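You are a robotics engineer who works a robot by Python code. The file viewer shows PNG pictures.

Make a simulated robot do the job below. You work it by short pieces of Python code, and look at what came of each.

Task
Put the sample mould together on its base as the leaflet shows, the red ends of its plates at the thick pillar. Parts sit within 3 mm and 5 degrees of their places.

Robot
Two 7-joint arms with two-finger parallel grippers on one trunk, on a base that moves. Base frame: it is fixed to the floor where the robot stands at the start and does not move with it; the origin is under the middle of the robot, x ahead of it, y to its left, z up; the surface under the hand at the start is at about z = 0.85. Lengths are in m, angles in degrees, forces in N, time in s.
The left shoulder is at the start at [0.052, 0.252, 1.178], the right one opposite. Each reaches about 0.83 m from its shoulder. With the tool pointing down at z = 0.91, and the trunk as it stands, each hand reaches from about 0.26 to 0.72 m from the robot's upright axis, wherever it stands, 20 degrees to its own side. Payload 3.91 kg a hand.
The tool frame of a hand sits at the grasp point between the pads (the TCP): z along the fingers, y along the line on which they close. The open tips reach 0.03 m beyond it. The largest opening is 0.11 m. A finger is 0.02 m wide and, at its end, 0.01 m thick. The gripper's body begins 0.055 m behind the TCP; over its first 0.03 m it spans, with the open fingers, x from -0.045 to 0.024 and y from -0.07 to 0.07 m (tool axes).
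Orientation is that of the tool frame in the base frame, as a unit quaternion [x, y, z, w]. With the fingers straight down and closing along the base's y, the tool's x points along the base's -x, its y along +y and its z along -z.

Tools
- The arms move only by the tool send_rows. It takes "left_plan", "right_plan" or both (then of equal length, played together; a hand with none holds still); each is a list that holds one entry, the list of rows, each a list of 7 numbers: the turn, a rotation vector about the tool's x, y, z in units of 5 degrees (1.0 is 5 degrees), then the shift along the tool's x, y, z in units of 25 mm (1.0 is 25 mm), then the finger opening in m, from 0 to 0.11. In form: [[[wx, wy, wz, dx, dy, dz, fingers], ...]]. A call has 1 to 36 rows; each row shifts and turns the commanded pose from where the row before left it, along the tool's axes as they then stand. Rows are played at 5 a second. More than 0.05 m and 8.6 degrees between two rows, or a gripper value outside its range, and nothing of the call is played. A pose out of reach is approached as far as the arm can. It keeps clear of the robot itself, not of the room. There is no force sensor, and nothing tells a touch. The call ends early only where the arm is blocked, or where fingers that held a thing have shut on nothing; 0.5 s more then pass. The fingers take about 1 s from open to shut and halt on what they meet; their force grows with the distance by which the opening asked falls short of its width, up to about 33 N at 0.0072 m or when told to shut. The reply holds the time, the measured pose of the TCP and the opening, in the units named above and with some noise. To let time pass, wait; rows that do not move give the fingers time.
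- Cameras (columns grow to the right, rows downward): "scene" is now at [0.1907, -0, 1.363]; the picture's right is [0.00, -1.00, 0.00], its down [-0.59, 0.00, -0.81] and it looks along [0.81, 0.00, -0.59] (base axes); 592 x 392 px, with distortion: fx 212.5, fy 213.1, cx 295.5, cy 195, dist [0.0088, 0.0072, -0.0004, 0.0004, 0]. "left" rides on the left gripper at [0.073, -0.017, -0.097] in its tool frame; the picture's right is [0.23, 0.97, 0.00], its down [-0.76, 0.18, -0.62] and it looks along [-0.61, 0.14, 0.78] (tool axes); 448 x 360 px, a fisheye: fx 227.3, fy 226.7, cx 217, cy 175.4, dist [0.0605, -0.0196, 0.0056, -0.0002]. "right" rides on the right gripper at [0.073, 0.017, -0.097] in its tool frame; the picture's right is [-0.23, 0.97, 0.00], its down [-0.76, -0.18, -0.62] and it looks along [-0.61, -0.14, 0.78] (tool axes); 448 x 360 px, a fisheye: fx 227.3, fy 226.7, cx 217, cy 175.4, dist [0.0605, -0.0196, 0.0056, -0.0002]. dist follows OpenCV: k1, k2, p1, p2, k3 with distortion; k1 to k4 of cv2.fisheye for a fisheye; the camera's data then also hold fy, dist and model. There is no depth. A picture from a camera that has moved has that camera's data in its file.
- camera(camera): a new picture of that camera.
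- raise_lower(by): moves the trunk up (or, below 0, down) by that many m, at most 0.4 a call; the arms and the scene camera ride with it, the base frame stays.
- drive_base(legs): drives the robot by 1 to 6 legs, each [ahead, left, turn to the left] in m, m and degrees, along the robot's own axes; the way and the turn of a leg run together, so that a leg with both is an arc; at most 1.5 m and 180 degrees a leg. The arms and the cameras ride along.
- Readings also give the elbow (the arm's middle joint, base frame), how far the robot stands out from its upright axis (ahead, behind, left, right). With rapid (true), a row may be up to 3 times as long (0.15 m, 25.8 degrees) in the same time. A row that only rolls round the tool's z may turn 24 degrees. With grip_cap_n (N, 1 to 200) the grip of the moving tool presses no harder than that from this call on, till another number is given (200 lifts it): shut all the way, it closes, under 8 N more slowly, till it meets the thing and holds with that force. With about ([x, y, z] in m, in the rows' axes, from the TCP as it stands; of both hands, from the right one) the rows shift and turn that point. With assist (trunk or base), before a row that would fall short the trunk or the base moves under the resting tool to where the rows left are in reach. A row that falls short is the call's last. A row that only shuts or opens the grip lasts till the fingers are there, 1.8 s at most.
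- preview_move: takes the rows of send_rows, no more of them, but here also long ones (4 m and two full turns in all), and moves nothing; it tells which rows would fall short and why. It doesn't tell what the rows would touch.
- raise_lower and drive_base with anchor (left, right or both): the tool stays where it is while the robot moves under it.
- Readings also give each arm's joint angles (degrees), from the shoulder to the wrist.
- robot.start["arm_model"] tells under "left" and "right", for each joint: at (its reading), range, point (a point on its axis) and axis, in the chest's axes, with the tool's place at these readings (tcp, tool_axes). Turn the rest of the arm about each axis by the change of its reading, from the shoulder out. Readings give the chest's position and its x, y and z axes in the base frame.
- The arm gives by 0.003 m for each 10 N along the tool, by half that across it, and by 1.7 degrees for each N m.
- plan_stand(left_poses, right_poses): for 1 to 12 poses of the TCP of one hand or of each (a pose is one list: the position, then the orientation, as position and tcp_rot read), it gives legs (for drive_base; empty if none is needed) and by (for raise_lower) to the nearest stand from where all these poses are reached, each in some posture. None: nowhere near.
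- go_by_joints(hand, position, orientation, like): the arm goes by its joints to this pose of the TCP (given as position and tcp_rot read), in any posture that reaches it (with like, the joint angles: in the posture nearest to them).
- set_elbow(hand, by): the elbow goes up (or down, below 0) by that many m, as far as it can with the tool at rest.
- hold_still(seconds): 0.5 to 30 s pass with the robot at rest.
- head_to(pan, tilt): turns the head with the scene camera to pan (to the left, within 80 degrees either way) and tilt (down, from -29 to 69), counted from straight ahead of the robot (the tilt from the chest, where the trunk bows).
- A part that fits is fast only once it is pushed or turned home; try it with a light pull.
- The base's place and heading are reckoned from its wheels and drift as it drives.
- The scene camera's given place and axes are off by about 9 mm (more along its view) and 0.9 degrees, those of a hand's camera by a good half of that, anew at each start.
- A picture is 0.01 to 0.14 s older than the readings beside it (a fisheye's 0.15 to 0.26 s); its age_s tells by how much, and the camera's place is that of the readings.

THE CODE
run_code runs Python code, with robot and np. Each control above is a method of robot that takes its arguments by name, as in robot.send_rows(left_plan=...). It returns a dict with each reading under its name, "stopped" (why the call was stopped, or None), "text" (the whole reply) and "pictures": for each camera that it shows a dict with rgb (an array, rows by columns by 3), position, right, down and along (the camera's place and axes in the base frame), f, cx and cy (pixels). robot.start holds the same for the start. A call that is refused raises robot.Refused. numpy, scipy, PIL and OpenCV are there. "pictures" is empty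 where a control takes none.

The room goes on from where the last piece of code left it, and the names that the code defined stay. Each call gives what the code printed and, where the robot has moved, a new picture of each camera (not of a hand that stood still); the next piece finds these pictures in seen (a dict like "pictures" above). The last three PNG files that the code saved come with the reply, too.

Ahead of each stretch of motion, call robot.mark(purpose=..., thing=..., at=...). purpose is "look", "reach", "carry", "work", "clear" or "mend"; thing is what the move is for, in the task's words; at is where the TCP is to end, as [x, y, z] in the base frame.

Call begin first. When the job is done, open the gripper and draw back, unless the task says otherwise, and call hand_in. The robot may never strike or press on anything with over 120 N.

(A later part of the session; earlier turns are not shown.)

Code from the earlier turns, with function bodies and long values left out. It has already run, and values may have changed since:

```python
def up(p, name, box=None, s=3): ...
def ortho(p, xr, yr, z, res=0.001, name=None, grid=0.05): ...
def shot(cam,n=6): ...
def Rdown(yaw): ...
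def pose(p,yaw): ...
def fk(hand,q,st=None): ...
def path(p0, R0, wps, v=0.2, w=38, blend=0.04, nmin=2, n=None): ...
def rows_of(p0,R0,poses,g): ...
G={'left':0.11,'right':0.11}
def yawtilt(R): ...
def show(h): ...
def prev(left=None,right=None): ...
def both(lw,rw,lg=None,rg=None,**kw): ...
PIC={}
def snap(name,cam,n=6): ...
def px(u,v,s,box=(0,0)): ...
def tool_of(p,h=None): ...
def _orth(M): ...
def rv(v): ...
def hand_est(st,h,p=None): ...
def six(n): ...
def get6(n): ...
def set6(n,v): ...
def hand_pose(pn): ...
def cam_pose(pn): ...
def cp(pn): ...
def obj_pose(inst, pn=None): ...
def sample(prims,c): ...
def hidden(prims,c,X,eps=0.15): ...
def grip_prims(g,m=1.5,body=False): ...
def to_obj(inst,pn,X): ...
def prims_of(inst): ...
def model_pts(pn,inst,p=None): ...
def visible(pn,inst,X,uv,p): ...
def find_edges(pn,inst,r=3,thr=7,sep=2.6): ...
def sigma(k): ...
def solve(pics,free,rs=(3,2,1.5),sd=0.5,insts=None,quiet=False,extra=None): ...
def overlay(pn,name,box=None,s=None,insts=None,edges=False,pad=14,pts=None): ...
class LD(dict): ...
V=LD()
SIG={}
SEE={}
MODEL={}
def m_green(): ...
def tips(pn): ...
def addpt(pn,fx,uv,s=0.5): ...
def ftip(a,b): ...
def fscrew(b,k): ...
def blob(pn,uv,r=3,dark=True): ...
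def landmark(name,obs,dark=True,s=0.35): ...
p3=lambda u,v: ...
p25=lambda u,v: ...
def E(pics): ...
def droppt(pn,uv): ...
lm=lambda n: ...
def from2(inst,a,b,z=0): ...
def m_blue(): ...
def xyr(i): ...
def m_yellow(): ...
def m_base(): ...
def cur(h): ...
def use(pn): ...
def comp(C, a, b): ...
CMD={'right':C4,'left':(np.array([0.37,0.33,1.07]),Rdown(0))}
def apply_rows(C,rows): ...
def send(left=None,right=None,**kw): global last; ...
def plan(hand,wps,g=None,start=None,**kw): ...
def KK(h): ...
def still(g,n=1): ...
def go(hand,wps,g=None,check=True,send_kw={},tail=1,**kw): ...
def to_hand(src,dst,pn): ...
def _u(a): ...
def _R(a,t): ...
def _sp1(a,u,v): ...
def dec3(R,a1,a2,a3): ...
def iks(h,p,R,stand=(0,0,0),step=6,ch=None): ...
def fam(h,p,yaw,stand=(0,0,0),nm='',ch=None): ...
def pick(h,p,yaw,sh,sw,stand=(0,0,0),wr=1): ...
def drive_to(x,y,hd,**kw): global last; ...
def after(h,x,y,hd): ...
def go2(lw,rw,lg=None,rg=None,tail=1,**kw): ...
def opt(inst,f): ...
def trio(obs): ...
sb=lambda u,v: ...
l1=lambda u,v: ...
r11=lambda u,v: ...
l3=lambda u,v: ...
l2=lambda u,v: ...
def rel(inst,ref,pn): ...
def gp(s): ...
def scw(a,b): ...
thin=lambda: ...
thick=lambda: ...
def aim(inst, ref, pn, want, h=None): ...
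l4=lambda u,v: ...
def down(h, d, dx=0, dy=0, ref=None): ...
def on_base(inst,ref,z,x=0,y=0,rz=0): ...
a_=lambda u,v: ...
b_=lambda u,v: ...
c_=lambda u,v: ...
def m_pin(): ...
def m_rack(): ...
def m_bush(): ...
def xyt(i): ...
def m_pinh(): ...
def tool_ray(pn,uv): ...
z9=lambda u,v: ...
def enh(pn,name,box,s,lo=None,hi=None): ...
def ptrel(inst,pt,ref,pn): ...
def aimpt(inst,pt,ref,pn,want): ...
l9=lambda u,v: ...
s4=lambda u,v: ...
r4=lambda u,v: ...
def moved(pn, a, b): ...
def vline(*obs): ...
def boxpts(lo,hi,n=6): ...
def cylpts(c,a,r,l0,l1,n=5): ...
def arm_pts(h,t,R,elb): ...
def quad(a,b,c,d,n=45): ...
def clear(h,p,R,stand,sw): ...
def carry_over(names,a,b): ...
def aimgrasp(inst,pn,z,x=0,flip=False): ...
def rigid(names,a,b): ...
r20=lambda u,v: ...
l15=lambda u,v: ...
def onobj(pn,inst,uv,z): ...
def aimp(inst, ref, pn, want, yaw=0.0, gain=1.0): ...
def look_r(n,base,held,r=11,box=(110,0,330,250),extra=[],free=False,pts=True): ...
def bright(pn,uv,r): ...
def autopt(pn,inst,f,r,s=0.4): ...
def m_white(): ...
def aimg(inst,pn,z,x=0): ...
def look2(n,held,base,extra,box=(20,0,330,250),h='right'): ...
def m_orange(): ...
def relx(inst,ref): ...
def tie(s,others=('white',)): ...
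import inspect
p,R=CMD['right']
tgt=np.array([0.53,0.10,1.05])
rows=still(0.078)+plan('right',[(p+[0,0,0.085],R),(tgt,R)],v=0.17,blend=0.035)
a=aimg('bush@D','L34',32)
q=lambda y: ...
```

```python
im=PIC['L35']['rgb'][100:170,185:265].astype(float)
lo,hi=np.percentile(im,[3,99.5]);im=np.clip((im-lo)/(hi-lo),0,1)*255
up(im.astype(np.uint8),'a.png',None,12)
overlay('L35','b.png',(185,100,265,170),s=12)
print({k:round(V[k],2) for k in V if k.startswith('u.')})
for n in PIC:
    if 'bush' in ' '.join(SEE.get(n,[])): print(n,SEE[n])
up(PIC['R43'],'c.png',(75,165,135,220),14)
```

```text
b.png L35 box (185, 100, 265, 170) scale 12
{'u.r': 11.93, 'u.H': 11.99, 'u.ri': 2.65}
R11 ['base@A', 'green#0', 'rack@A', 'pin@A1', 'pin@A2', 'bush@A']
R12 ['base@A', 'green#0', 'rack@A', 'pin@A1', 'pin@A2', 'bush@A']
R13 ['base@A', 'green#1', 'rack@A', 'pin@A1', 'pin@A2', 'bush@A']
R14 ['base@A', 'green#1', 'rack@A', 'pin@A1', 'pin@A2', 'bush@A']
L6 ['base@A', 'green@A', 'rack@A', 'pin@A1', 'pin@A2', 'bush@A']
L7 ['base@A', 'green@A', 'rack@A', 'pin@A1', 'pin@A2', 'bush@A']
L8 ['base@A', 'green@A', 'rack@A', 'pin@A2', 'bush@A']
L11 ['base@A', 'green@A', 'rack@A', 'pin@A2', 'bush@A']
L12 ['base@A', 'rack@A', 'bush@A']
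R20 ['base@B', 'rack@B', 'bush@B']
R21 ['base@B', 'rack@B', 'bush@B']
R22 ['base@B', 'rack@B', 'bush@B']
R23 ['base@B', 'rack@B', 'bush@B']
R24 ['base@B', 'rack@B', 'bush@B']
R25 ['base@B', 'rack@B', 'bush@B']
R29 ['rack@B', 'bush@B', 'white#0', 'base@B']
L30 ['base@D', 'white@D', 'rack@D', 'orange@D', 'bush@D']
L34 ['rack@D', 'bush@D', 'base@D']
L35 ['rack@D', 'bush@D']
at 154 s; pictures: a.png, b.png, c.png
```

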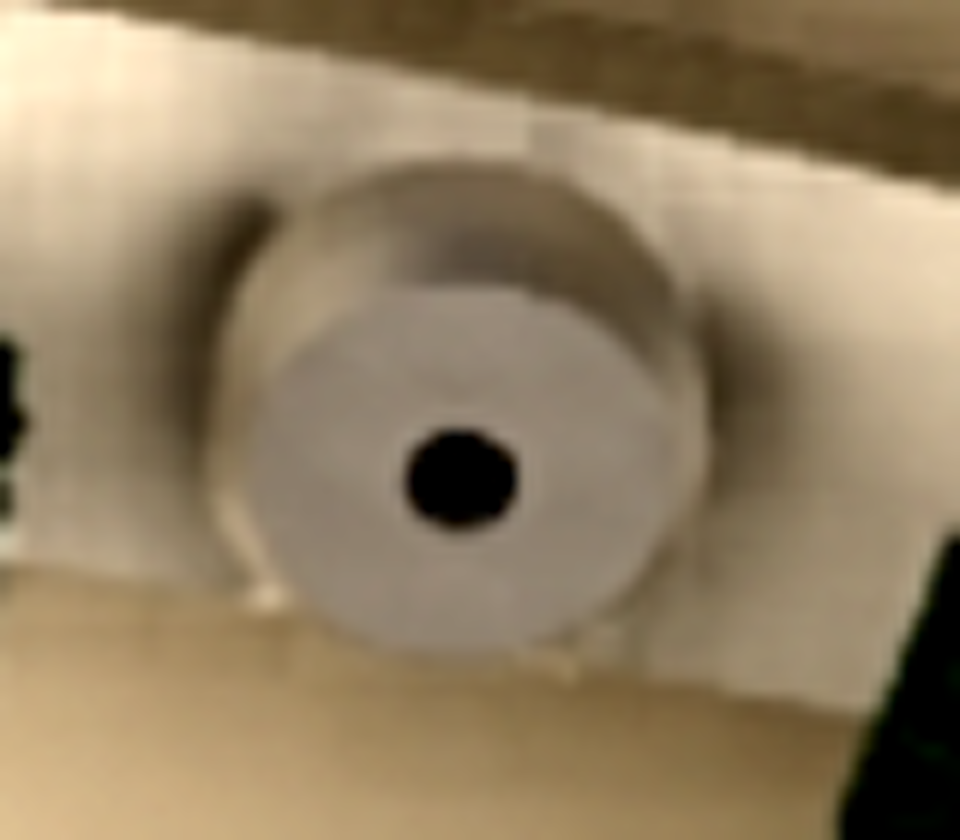

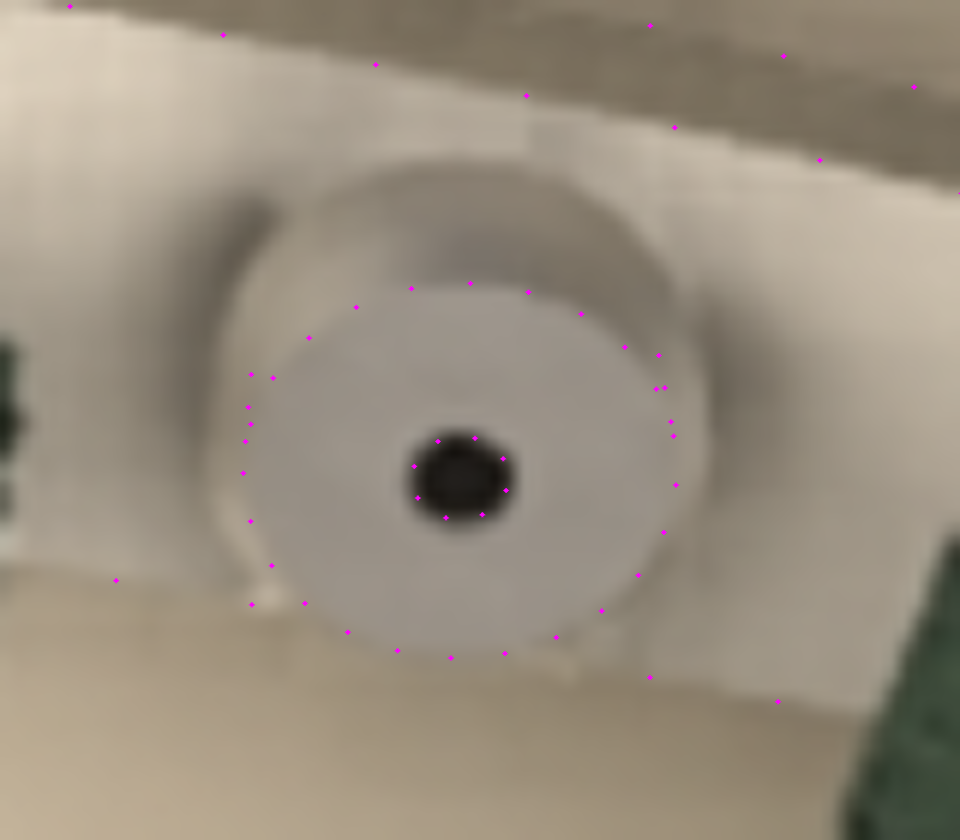

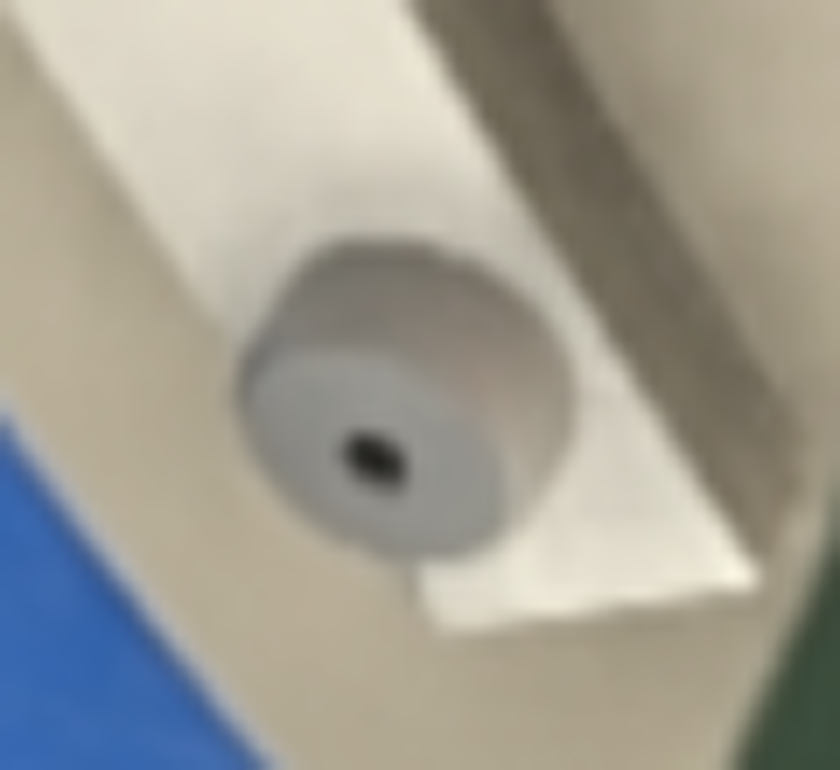

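```python
V['u.R']=14.0;SIG['u.R']=(14,1);V['u.c']=9.5;V['u.ri']=3.0
def m_bush(): return [('cyl',0,0,V['u.R'],0,V['u.c'],3),('circ',0,0,V['u.H'],V['u.r'],24),('circ',0,0,0,V['u.R']+0.05,28),('circ',0,0,V['u.H'],V['u.ri'],12)]
MODEL['bush']=m_bush
SEE['R43']=['rack@D','bush@D','base@D']
solve(['L35','L34','R43'],E(['L35','L34','R43'])+['bush@D.x','bush@D.y','u.R','u.r','u.H','u.ri'],rs=(3,2,1.5))
overlay('L35','a.png',(185,100,265,170),s=10);overlay('R43','b.png',(75,165,135,220),s=12)
a=aimg('bush@D','L35',31.5);print(a[0],CMD['left'][0])
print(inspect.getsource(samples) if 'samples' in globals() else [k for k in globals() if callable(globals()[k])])
```

```text
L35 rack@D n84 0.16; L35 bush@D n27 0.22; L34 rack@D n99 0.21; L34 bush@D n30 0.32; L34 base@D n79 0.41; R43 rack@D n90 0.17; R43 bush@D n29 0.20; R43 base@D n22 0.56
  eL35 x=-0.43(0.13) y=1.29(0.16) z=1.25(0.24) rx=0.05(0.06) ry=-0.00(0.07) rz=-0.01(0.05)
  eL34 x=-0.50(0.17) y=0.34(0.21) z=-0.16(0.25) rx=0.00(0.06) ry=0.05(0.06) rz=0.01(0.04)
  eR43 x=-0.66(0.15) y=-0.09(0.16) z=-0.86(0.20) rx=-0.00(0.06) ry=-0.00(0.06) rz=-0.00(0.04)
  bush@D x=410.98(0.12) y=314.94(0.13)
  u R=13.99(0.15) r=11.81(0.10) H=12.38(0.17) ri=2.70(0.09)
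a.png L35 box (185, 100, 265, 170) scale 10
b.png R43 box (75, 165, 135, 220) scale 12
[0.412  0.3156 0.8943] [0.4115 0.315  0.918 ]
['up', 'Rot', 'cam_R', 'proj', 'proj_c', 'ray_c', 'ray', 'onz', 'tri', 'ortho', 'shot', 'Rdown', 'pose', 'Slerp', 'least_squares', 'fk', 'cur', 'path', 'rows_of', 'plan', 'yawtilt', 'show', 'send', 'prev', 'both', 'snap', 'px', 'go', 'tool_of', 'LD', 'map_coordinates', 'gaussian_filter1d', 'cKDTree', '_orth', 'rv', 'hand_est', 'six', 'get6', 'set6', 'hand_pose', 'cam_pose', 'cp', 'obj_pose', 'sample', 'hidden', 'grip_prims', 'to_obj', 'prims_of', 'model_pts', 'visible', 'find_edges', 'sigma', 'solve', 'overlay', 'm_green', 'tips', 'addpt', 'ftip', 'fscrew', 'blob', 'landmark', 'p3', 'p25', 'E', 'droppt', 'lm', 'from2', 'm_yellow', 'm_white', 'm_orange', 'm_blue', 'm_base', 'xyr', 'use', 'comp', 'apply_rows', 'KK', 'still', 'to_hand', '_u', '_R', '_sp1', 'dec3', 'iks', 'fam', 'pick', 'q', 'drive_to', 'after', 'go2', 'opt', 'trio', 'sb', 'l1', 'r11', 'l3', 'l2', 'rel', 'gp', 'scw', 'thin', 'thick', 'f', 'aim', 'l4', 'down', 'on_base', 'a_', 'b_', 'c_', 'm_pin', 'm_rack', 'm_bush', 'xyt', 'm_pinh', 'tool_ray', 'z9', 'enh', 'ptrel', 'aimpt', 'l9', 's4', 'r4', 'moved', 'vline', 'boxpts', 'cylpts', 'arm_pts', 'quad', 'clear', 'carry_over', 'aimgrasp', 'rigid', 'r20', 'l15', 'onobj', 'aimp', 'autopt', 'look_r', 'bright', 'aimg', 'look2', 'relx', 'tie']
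at 154 s; pictures: a.png, b.png
```

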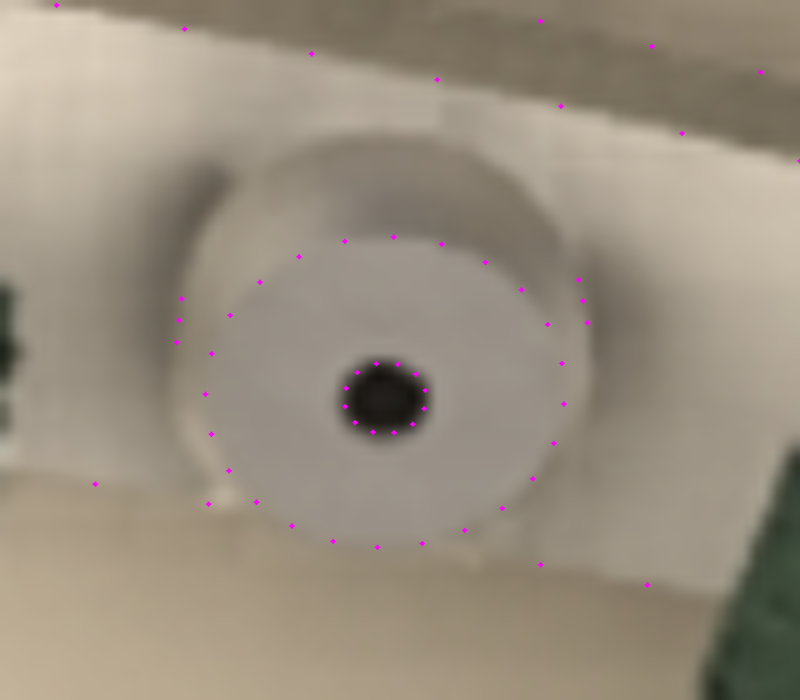

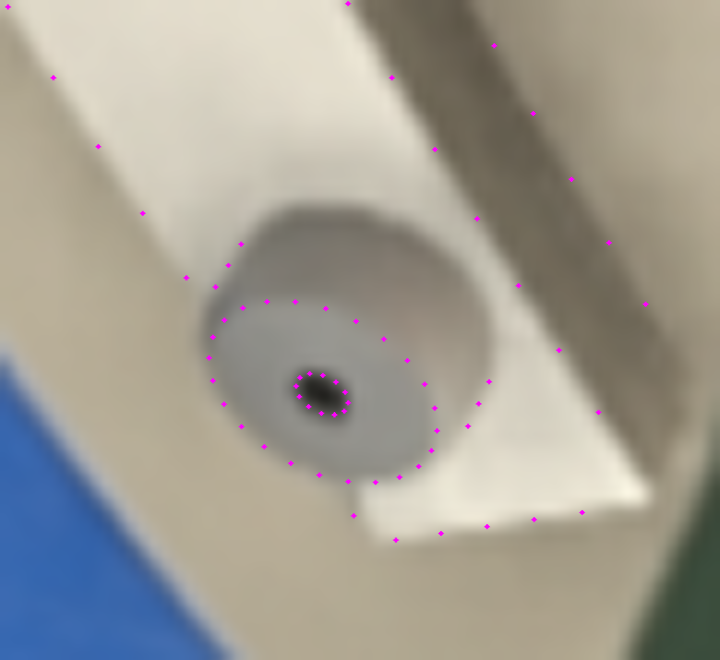

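```python
print(V['k.H']);V['bush@D.z']=V['k.H']+0.05
go('left',[(np.array([0.4118,0.3153,0.8955]),a[1])],v=0.05,tail=1)
snap('L36','left',10);SEE['L36']=['rack@D','bush@D']
solve(['L36'],E(['L36']),rs=(4,3,2,1.5))
print(get6('bush@D'),'hand',hand_pose('L36')[0],'hand-cmd',((hand_pose('L36')[0]-CMD['left'][0])*1000).round(1))
overlay('L36','a.png',(100,60,360,270))
```

```text
16.223787524958862
6 rows: every row is in reach
t 155.2 stopped None ["left joints allow a turn about the tool's z of: [280.0, -60.0]"] chest [0.1482, 0.3258, 1.189] base [0.1162, 0.3262, 4.5]
left [0.4116 0.3139 0.8979] (np.float64(4.67), array([-0.04, -0.19])) grip 0.0455 q [104.3, 6.6, -100.7, 117.1, 77.7, -83.1, 112.1] elbow [0.4731, 0.6157, 1.1299]
   est [0.4116 0.3139 0.8979] (np.float64(4.67), array([-0.04, -0.19])) est-cmd mm [-0.2 -1.4  2.4] cmd (np.float64(5.0), array([0., 0.]))
L36 rack@D n78 0.18; L36 bush@D n35 0.27
  eL36 x=-0.71(0.11) y=0.69(0.09) z=-1.07(0.19) rx=-0.06(0.06) ry=0.00(0.07) rz=0.04(0.05)
[410.9813 314.9435  16.2738   0.       0.       0.6826] hand [0.4111 0.3145 0.8968] hand-cmd [-0.7 -0.8  1.3]
a.png L36 box (100, 60, 360, 270) scale 4
at 155 s; pictures: scene, left, a.png
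```

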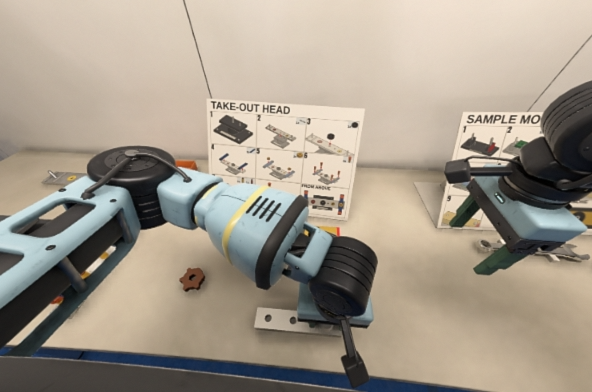

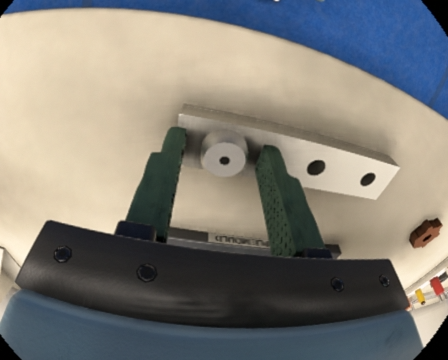

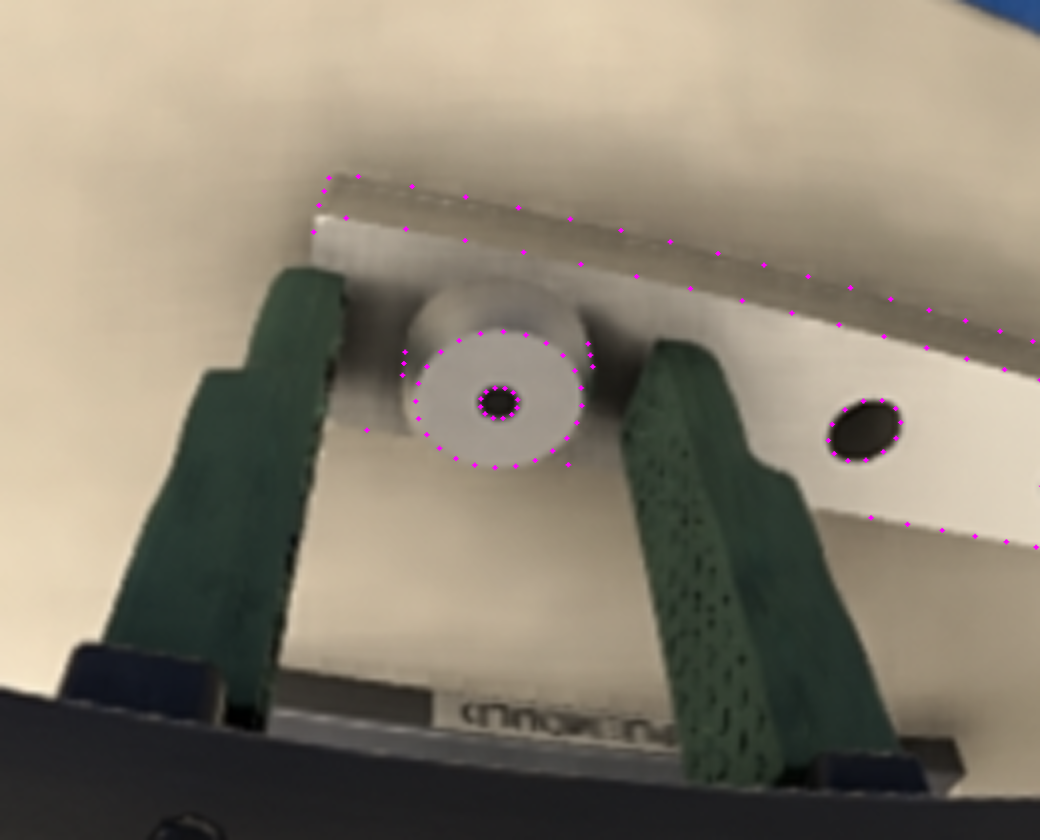

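```python
send(left=still(0.0),grip_cap_n=20)
snap('L37','left',10);to_hand('bush@D','bush#0','L36');SEE['L37']=['rack@D','bush#0']
SIG['bush#0.rx']=(0,0.3);SIG['bush#0.ry']=(0,1.0)
solve(['L37'],E(['L37'])+['bush#0.'+k for k in('x','y','z','rx','ry')],rs=(3,2,1.5))
print(get6('bush#0'),'hand',hand_pose('L37')[0],'rel',rel('bush#0','rack@D','L37'))
overlay('L37','a.png',(160,100,300,220))
```

```text
t 156.5 stopped None ["left joints allow a turn about the tool's z of: [280.0, -60.0]"] chest [0.1472, 0.3266, 1.1886] base [0.1163, 0.3262, 4.5]
left [0.4116 0.3147 0.8974] (np.float64(4.79), array([ 0.05, -0.25])) grip 0.0268 q [104.8, 6.6, -101.3, 117.1, 77.8, -82.4, 112.3] elbow [0.477, 0.6118, 1.136]
   est [0.4116 0.3147 0.8974] (np.float64(4.79), array([ 0.05, -0.25])) est-cmd mm [-0.2 -0.6  1.9] cmd (np.float64(5.0), array([0., 0.]))
L37 rack@D n77 0.16; L37 bush#0 n33 0.25
  eL37 x=-0.96(0.12) y=0.05(0.20) z=-0.36(0.23) rx=0.02(0.06) ry=0.00(0.07) rz=-0.04(0.05)
  bush#0 x=-0.27(0.60) y=-0.44(0.21) z=-29.55(0.80) rx=-0.02(0.29) ry=-0.32(0.73)
[ -0.2701  -0.4407 -29.5463  -0.0181  -0.3241  -4.0613] hand [0.4109 0.3142 0.8969] rel [56.18 -0.5  17.15  0.08 -0.47 85.56]
a.png L37 box (160, 100, 300, 220) scale 8
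at 157 s; pictures: scene, left, a.png
```

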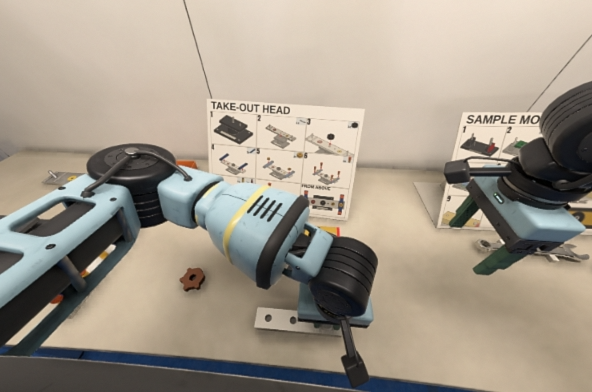

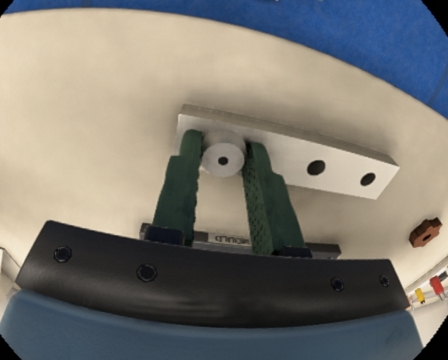

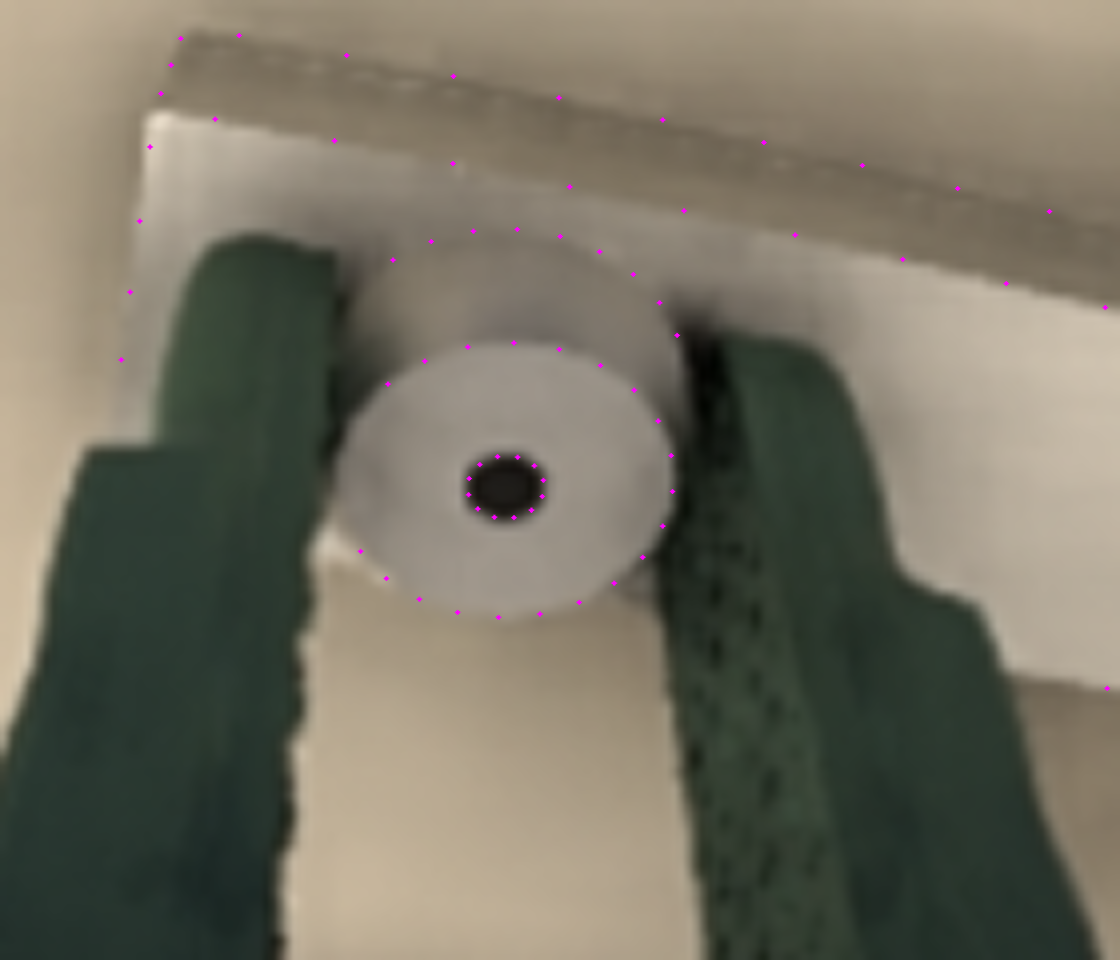

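```python
robot.mark(purpose='carry',thing='sprue bush',at=[0.5554,0.3827,0.972])
p,R=CMD['left']
rows=plan('left',[(p+[0,0,0.118],R),(np.array([0.556,0.383,1.008]),R),(np.array([0.556,0.383,0.998]),R)],v=0.09,blend=0.035)+still(0.0,1)
if prev(left=rows)=='every row is in reach':
    send(left=rows)
snap('L38','left',10);snap('S24','scene',10);snap('R44','right',10)
up(PIC['L38'],'a.png',(100,60,360,270),4);up(PIC['S24'],'b.png',(240,190,370,300),8)
```

```text
20 rows: every row is in reach
t 160.6 stopped None ["left joints allow a turn about the tool's z of: [250.0, -90.0]"] chest [0.148, 0.3259, 1.1865] base [0.1162, 0.3262, 4.5]
left [0.5558 0.3821 0.9988] (np.float64(4.74), array([ 0.04, -0.49])) grip 0.0268 q [113.4, 18.1, -89.7, 101.2, 91.2, -89.9, 83.4] elbow [0.4663, 0.6773, 1.1852]
   est [0.5558 0.3821 0.9988] (np.float64(4.74), array([ 0.04, -0.49])) est-cmd mm [-0.2 -0.9  0.8] cmd (np.float64(5.0), array([0., 0.]))
at 161 s; pictures: scene, left, a.png, b.png
```

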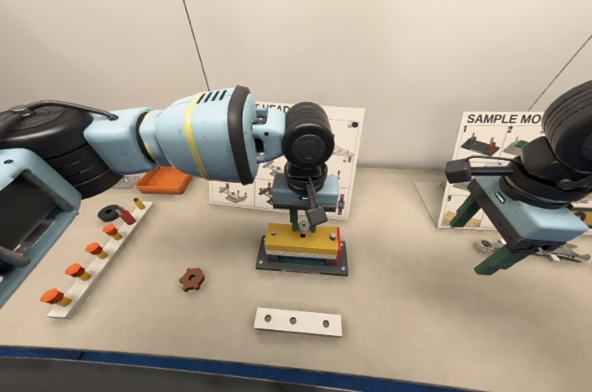

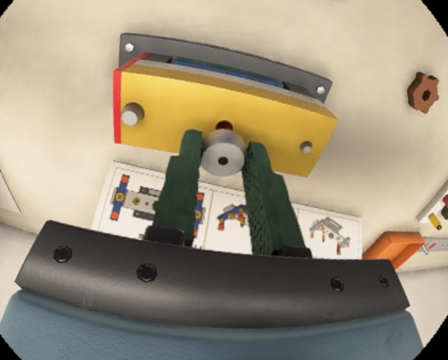

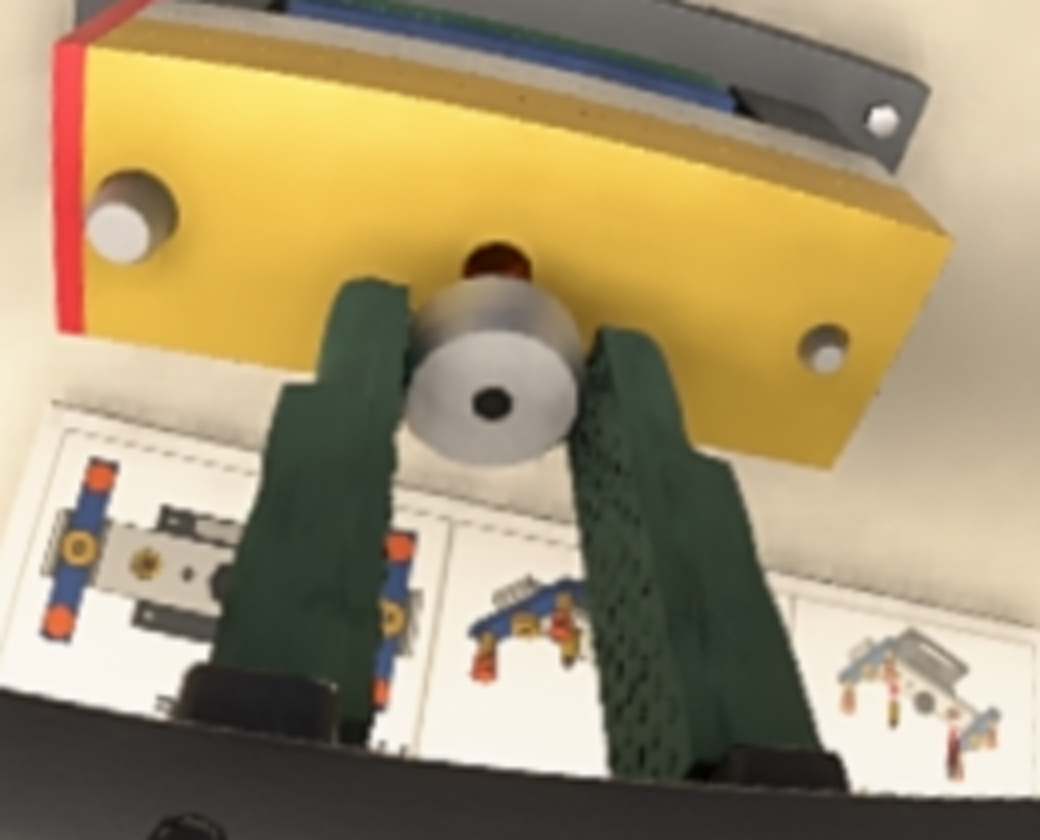

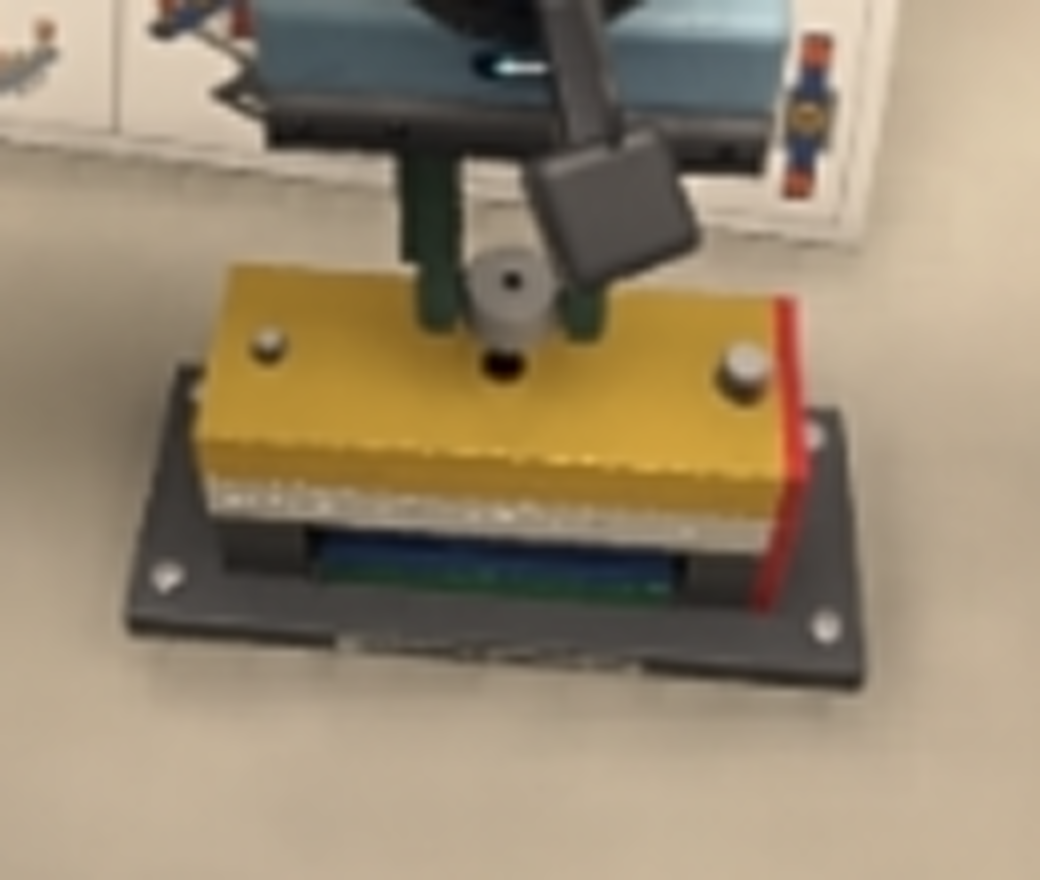

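```python
SEE['L38']=['base@D','yellow@D','bush#0'];SEE['S24']=['base@D','yellow@D','rack@D','white@D']
SIG['bush#0.z']=(-30.3,0.4)
solve(['L38','S24'],E(['L38','S24'])+['bush#0.'+k for k in('x','y','z','rx','ry')]+['yellow@D.'+k for k in('x','y','z','rz')],rs=(3,2,1.5))
print(get6('bush#0'),'hand',hand_pose('L38')[0],'rel',rel('bush#0','yellow@D','L38'),'yellow',rel('yellow@D','base@D','L38'),V['y.H'],V['y.r0'])
overlay('L38','a.png',(100,20,360,200));overlay('S24','b.png',(240,190,370,350))
```

```text
L38 base@D n47 0.48; L38 yellow@D n78 0.24; L38 bush#0 n41 0.30; S24 base@D n41 0.29; S24 yellow@D n30 0.21; S24 rack@D n62 0.24; S24 white@D n18 0.20
  eL38 x=-0.23(0.18) y=-0.35(0.20) z=0.74(0.32) rx=-0.01(0.06) ry=0.02(0.06) rz=0.01(0.06)
  eS24 x=-0.35(0.43) y=0.28(0.43) z=0.02(0.44) rx=0.03(0.05) ry=0.05(0.05) rz=-0.00(0.05)
  bush#0 x=0.32(0.25) y=-0.31(0.13) z=-30.25(0.33) rx=-0.02(0.29) ry=-0.86(0.61)
  yellow@D x=555.53(0.16) y=382.85(0.16) z=66.63(0.35) rz=-84.97(0.09)
[  0.3229  -0.3115 -30.2464  -0.0172  -0.8624  -4.0613] hand [0.5553 0.3817 0.9996] rel [ 1.66 -0.06 52.45  0.26 -1.06 85.65] yellow [-0.11  0.13 66.63  0.    0.   -0.05] 23.365254739575988 6.227515617541375
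a.png L38 box (100, 20, 360, 200) scale 4
b.png S24 box (240, 190, 370, 350) scale 6
at 161 s; pictures: a.png, b.png
```

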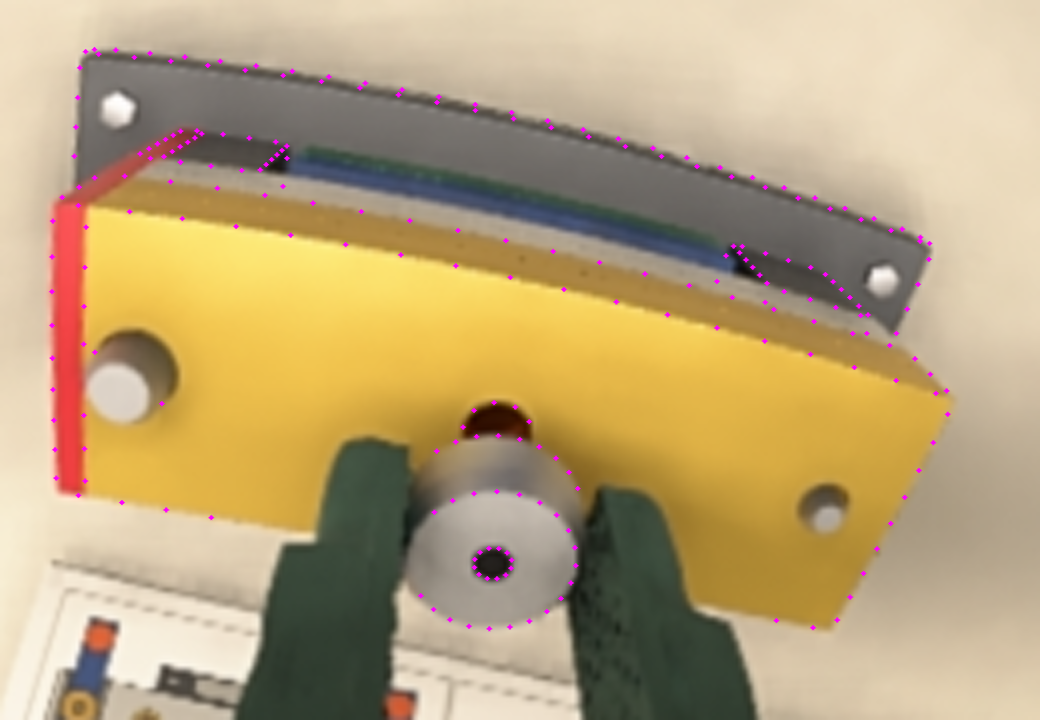

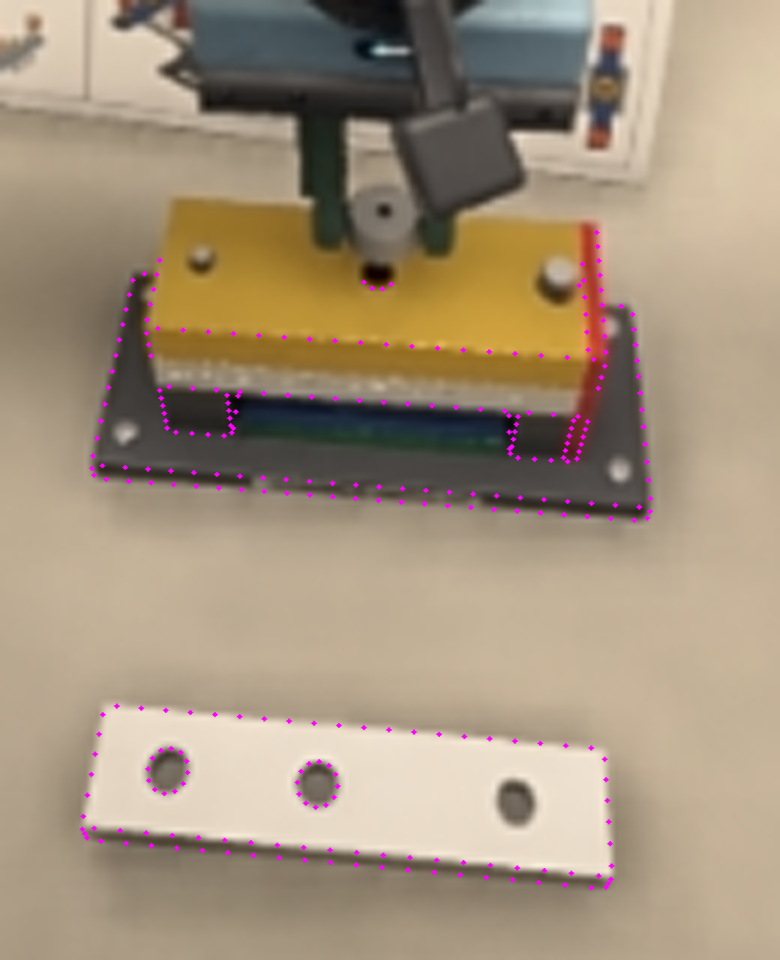

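```python
go('left',[aimp('bush#0','yellow@D','L38',[0,0,41.5],gain=0)],v=0.02,tail=2)
def lookb(n,held='bush#0',others=('base@D','yellow@D'),ref='yellow@D',box=(80,10,380,230)):
    snap(n,'left',10);SEE[n]=list(others)+[held]
    solve([n],E([n])+[held+'.'+k for k in('x','y','z','rx','ry')],rs=(3,2,1.5))
    print('hand-cmd',((hand_pose(n)[0]-CMD['left'][0])*1000).round(1),'rel',rel(held,ref,n))
    overlay(n,'a.png',box)
lookb('L39')
```

```text
8 rows: every row is in reach
t 162.3 stopped None ["left joints allow a turn about the tool's z of: [250.0, -90.0]"] chest [0.148, 0.326, 1.1865] base [0.1163, 0.3262, 4.5]
left [0.5554 0.3829 0.9889] (np.float64(4.64), array([ 0.14, -0.48])) grip 0.0268 q [112.5, 18.3, -90.3, 101.5, 90.1, -89.2, 83.3] elbow [0.4656, 0.6815, 1.1796]
   est [0.5554 0.3829 0.9889] (np.float64(4.64), array([ 0.14, -0.48])) est-cmd mm [-0.5 -1.7  1.9] cmd (np.float64(5.0), array([0., 0.]))
L39 base@D n53 0.47; L39 yellow@D n72 0.18; L39 bush#0 n41 0.30
  eL39 x=-0.02(0.09) y=0.27(0.13) z=-1.81(0.14) rx=-0.01(0.06) ry=0.01(0.06) rz=0.01(0.04)
  bush#0 x=0.40(0.26) y=-0.29(0.13) z=-30.28(0.33) rx=0.03(0.29) ry=-1.06(0.61)
hand-cmd [-0.6 -1.2  0.3] rel [-0.04  0.26 40.17  0.53 -1.3  85.62]
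a.png L39 box (80, 10, 380, 230) scale 4
at 162 s; pictures: scene, left, a.png
```

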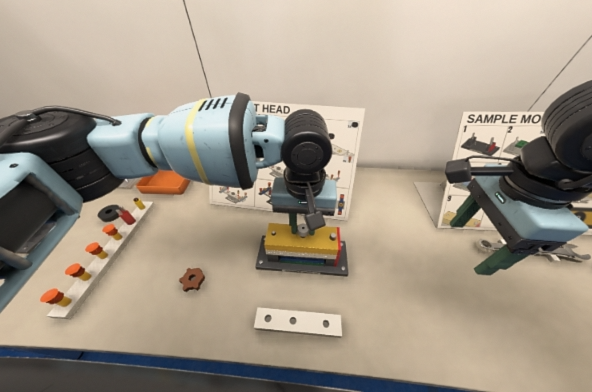

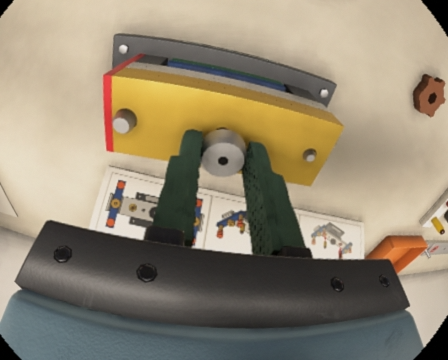

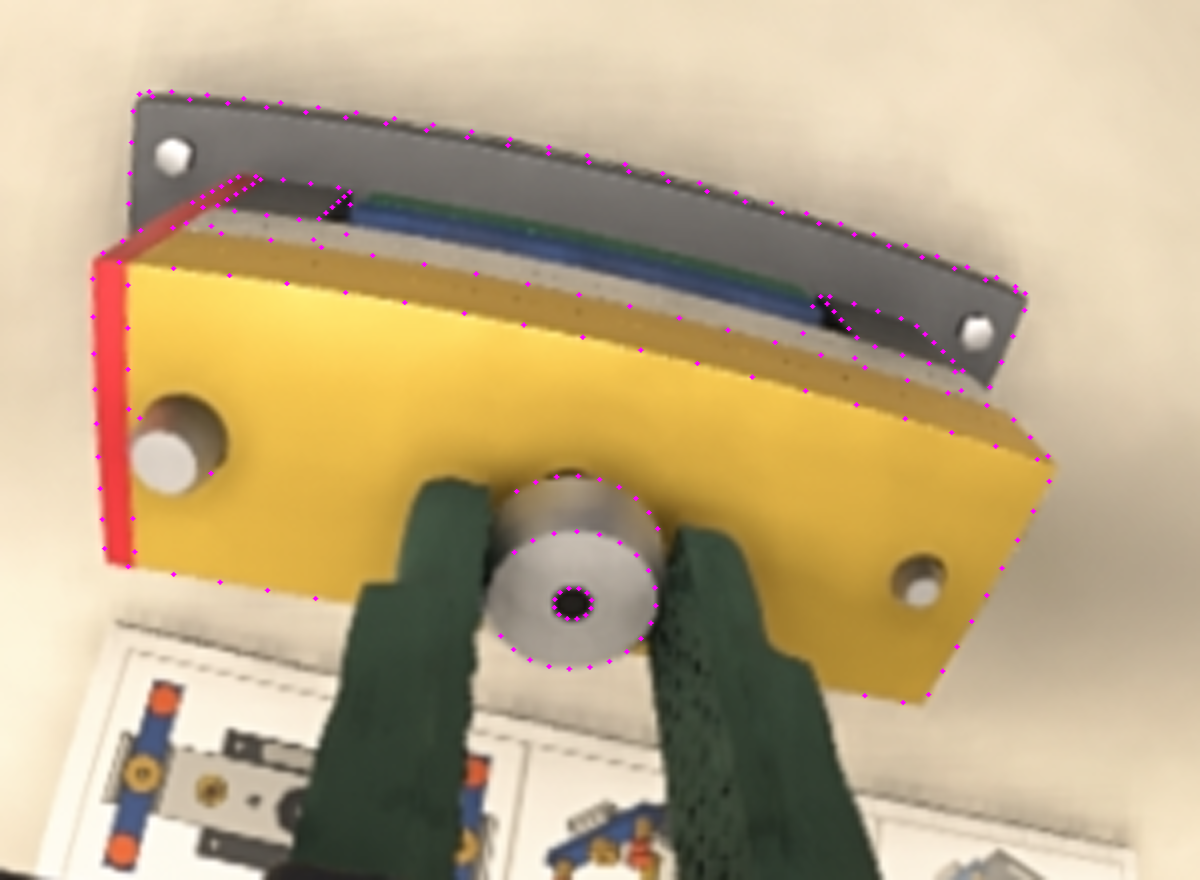

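```python
go('left',[down('left',9.5,0,-0.3,'yellow@D')],v=0.015,tail=1)
lookb('L40')
```

```text
7 rows: every row is in reach
t 163.8 stopped None ["left joints allow a turn about the tool's z of: [250.0, -90.0]"] chest [0.148, 0.3259, 1.1865] base [0.1162, 0.3262, 4.5]
left [0.5553 0.3833 0.9788] (np.float64(4.68), array([ 0.09, -0.49])) grip 0.0268 q [111.5, 18.4, -90.9, 101.6, 89.1, -88.5, 83.4] elbow [0.4643, 0.6797, 1.1712]
   est [0.5553 0.3833 0.9788] (np.float64(4.68), array([ 0.09, -0.49])) est-cmd mm [-0.3 -1.3  1.3] cmd (np.float64(5.0), array([0., 0.]))
L40 base@D n54 0.52; L40 yellow@D n76 0.26; L40 bush#0 n40 0.30
  eL40 x=-0.43(0.09) y=0.46(0.12) z=-1.06(0.12) rx=0.00(0.06) ry=0.02(0.06) rz=0.02(0.04)
  bush#0 x=0.38(0.26) y=-0.31(0.13) z=-30.30(0.34) rx=-0.00(0.29) ry=-1.03(0.60)
hand-cmd [-0.9 -0.8  0.2] rel [-0.42 -0.32 30.56  0.39 -1.26 85.62]
a.png L40 box (80, 10, 380, 230) scale 4
at 164 s; pictures: scene, left, a.png
```

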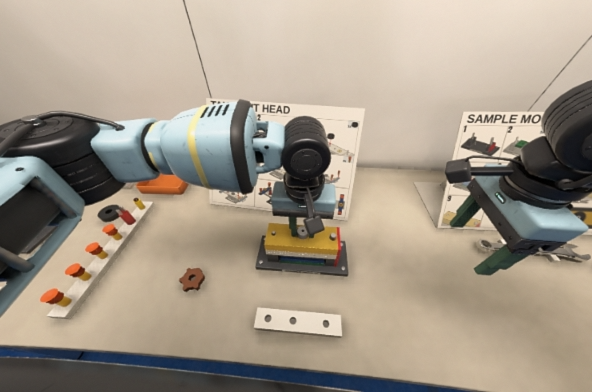

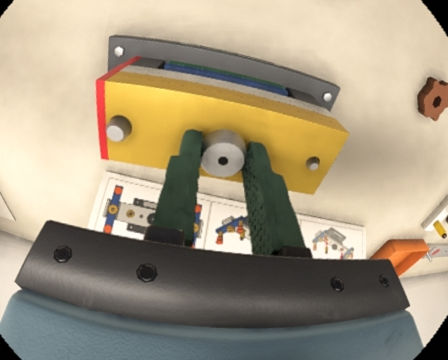

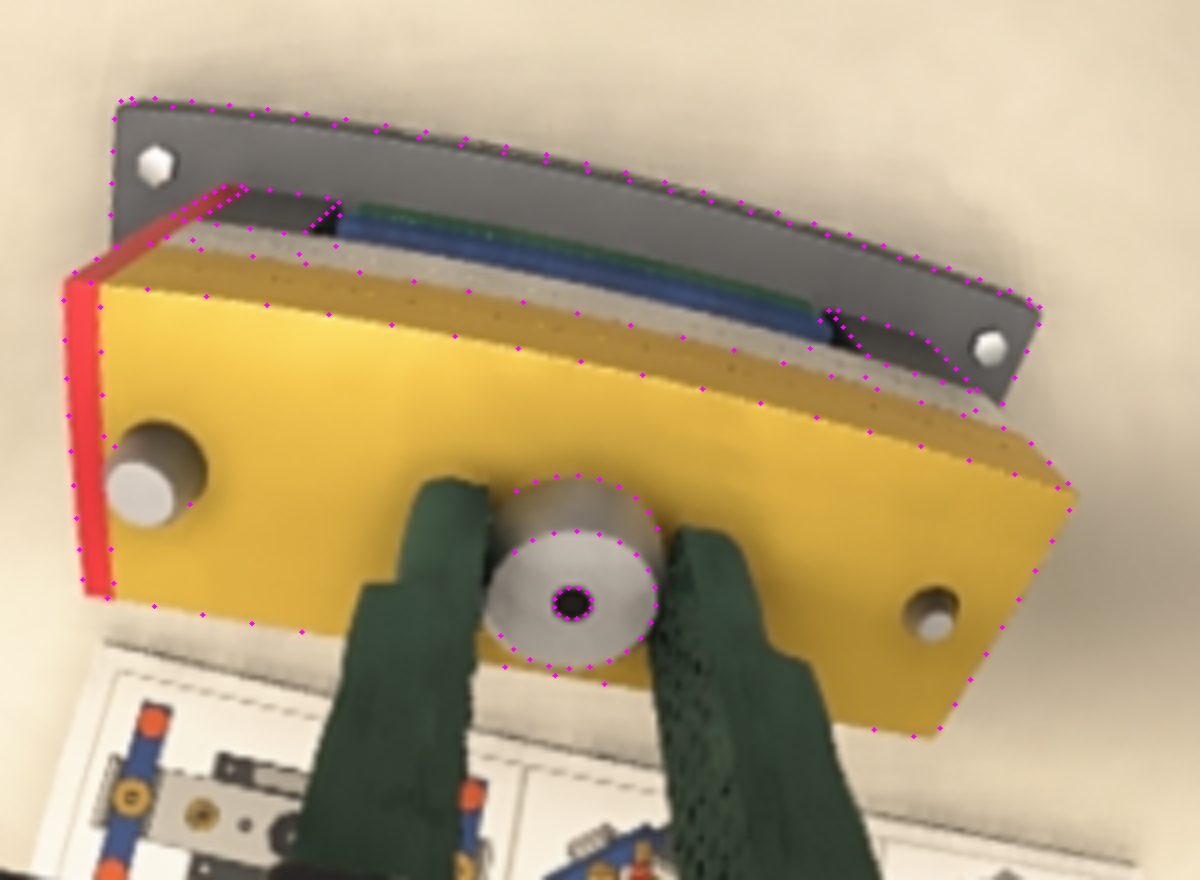

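```python
go('left',[down('left',9.0,0.3,0.2,'yellow@D')],v=0.015,tail=1)
lookb('L41')
```

```text
7 rows: every row is in reach
t 165.3 stopped None ["left joints allow a turn about the tool's z of: [250.0, -90.0]"] chest [0.1477, 0.3259, 1.1866] base [0.1162, 0.3262, 4.5]
left [0.5555 0.3821 0.9714] (np.float64(4.72), array([ 0.14, -0.34])) grip 0.0268 q [110.9, 18.1, -91.3, 101.2, 88.3, -88.2, 83.4] elbow [0.4658, 0.6816, 1.1712]
   est [0.5555 0.3821 0.9714] (np.float64(4.72), array([ 0.14, -0.34])) est-cmd mm [-0.3 -2.2  2.9] cmd (np.float64(5.0), array([0., 0.]))
L41 base@D n54 0.46; L41 yellow@D n75 0.24; L41 bush#0 n32 0.31
  eL41 x=-0.35(0.08) y=0.76(0.12) z=-0.83(0.12) rx=-0.00(0.06) ry=0.02(0.06) rz=0.02(0.04)
  bush#0 x=0.12(0.34) y=-0.33(0.14) z=-30.07(0.37) rx=0.03(0.29) ry=-0.76(0.71)
hand-cmd [-0.8 -1.4  2.2] rel [ 0.43 -0.33 23.86  0.34 -0.92 85.64]
a.png L41 box (80, 10, 380, 230) scale 4
at 165 s; pictures: scene, left, a.png
```

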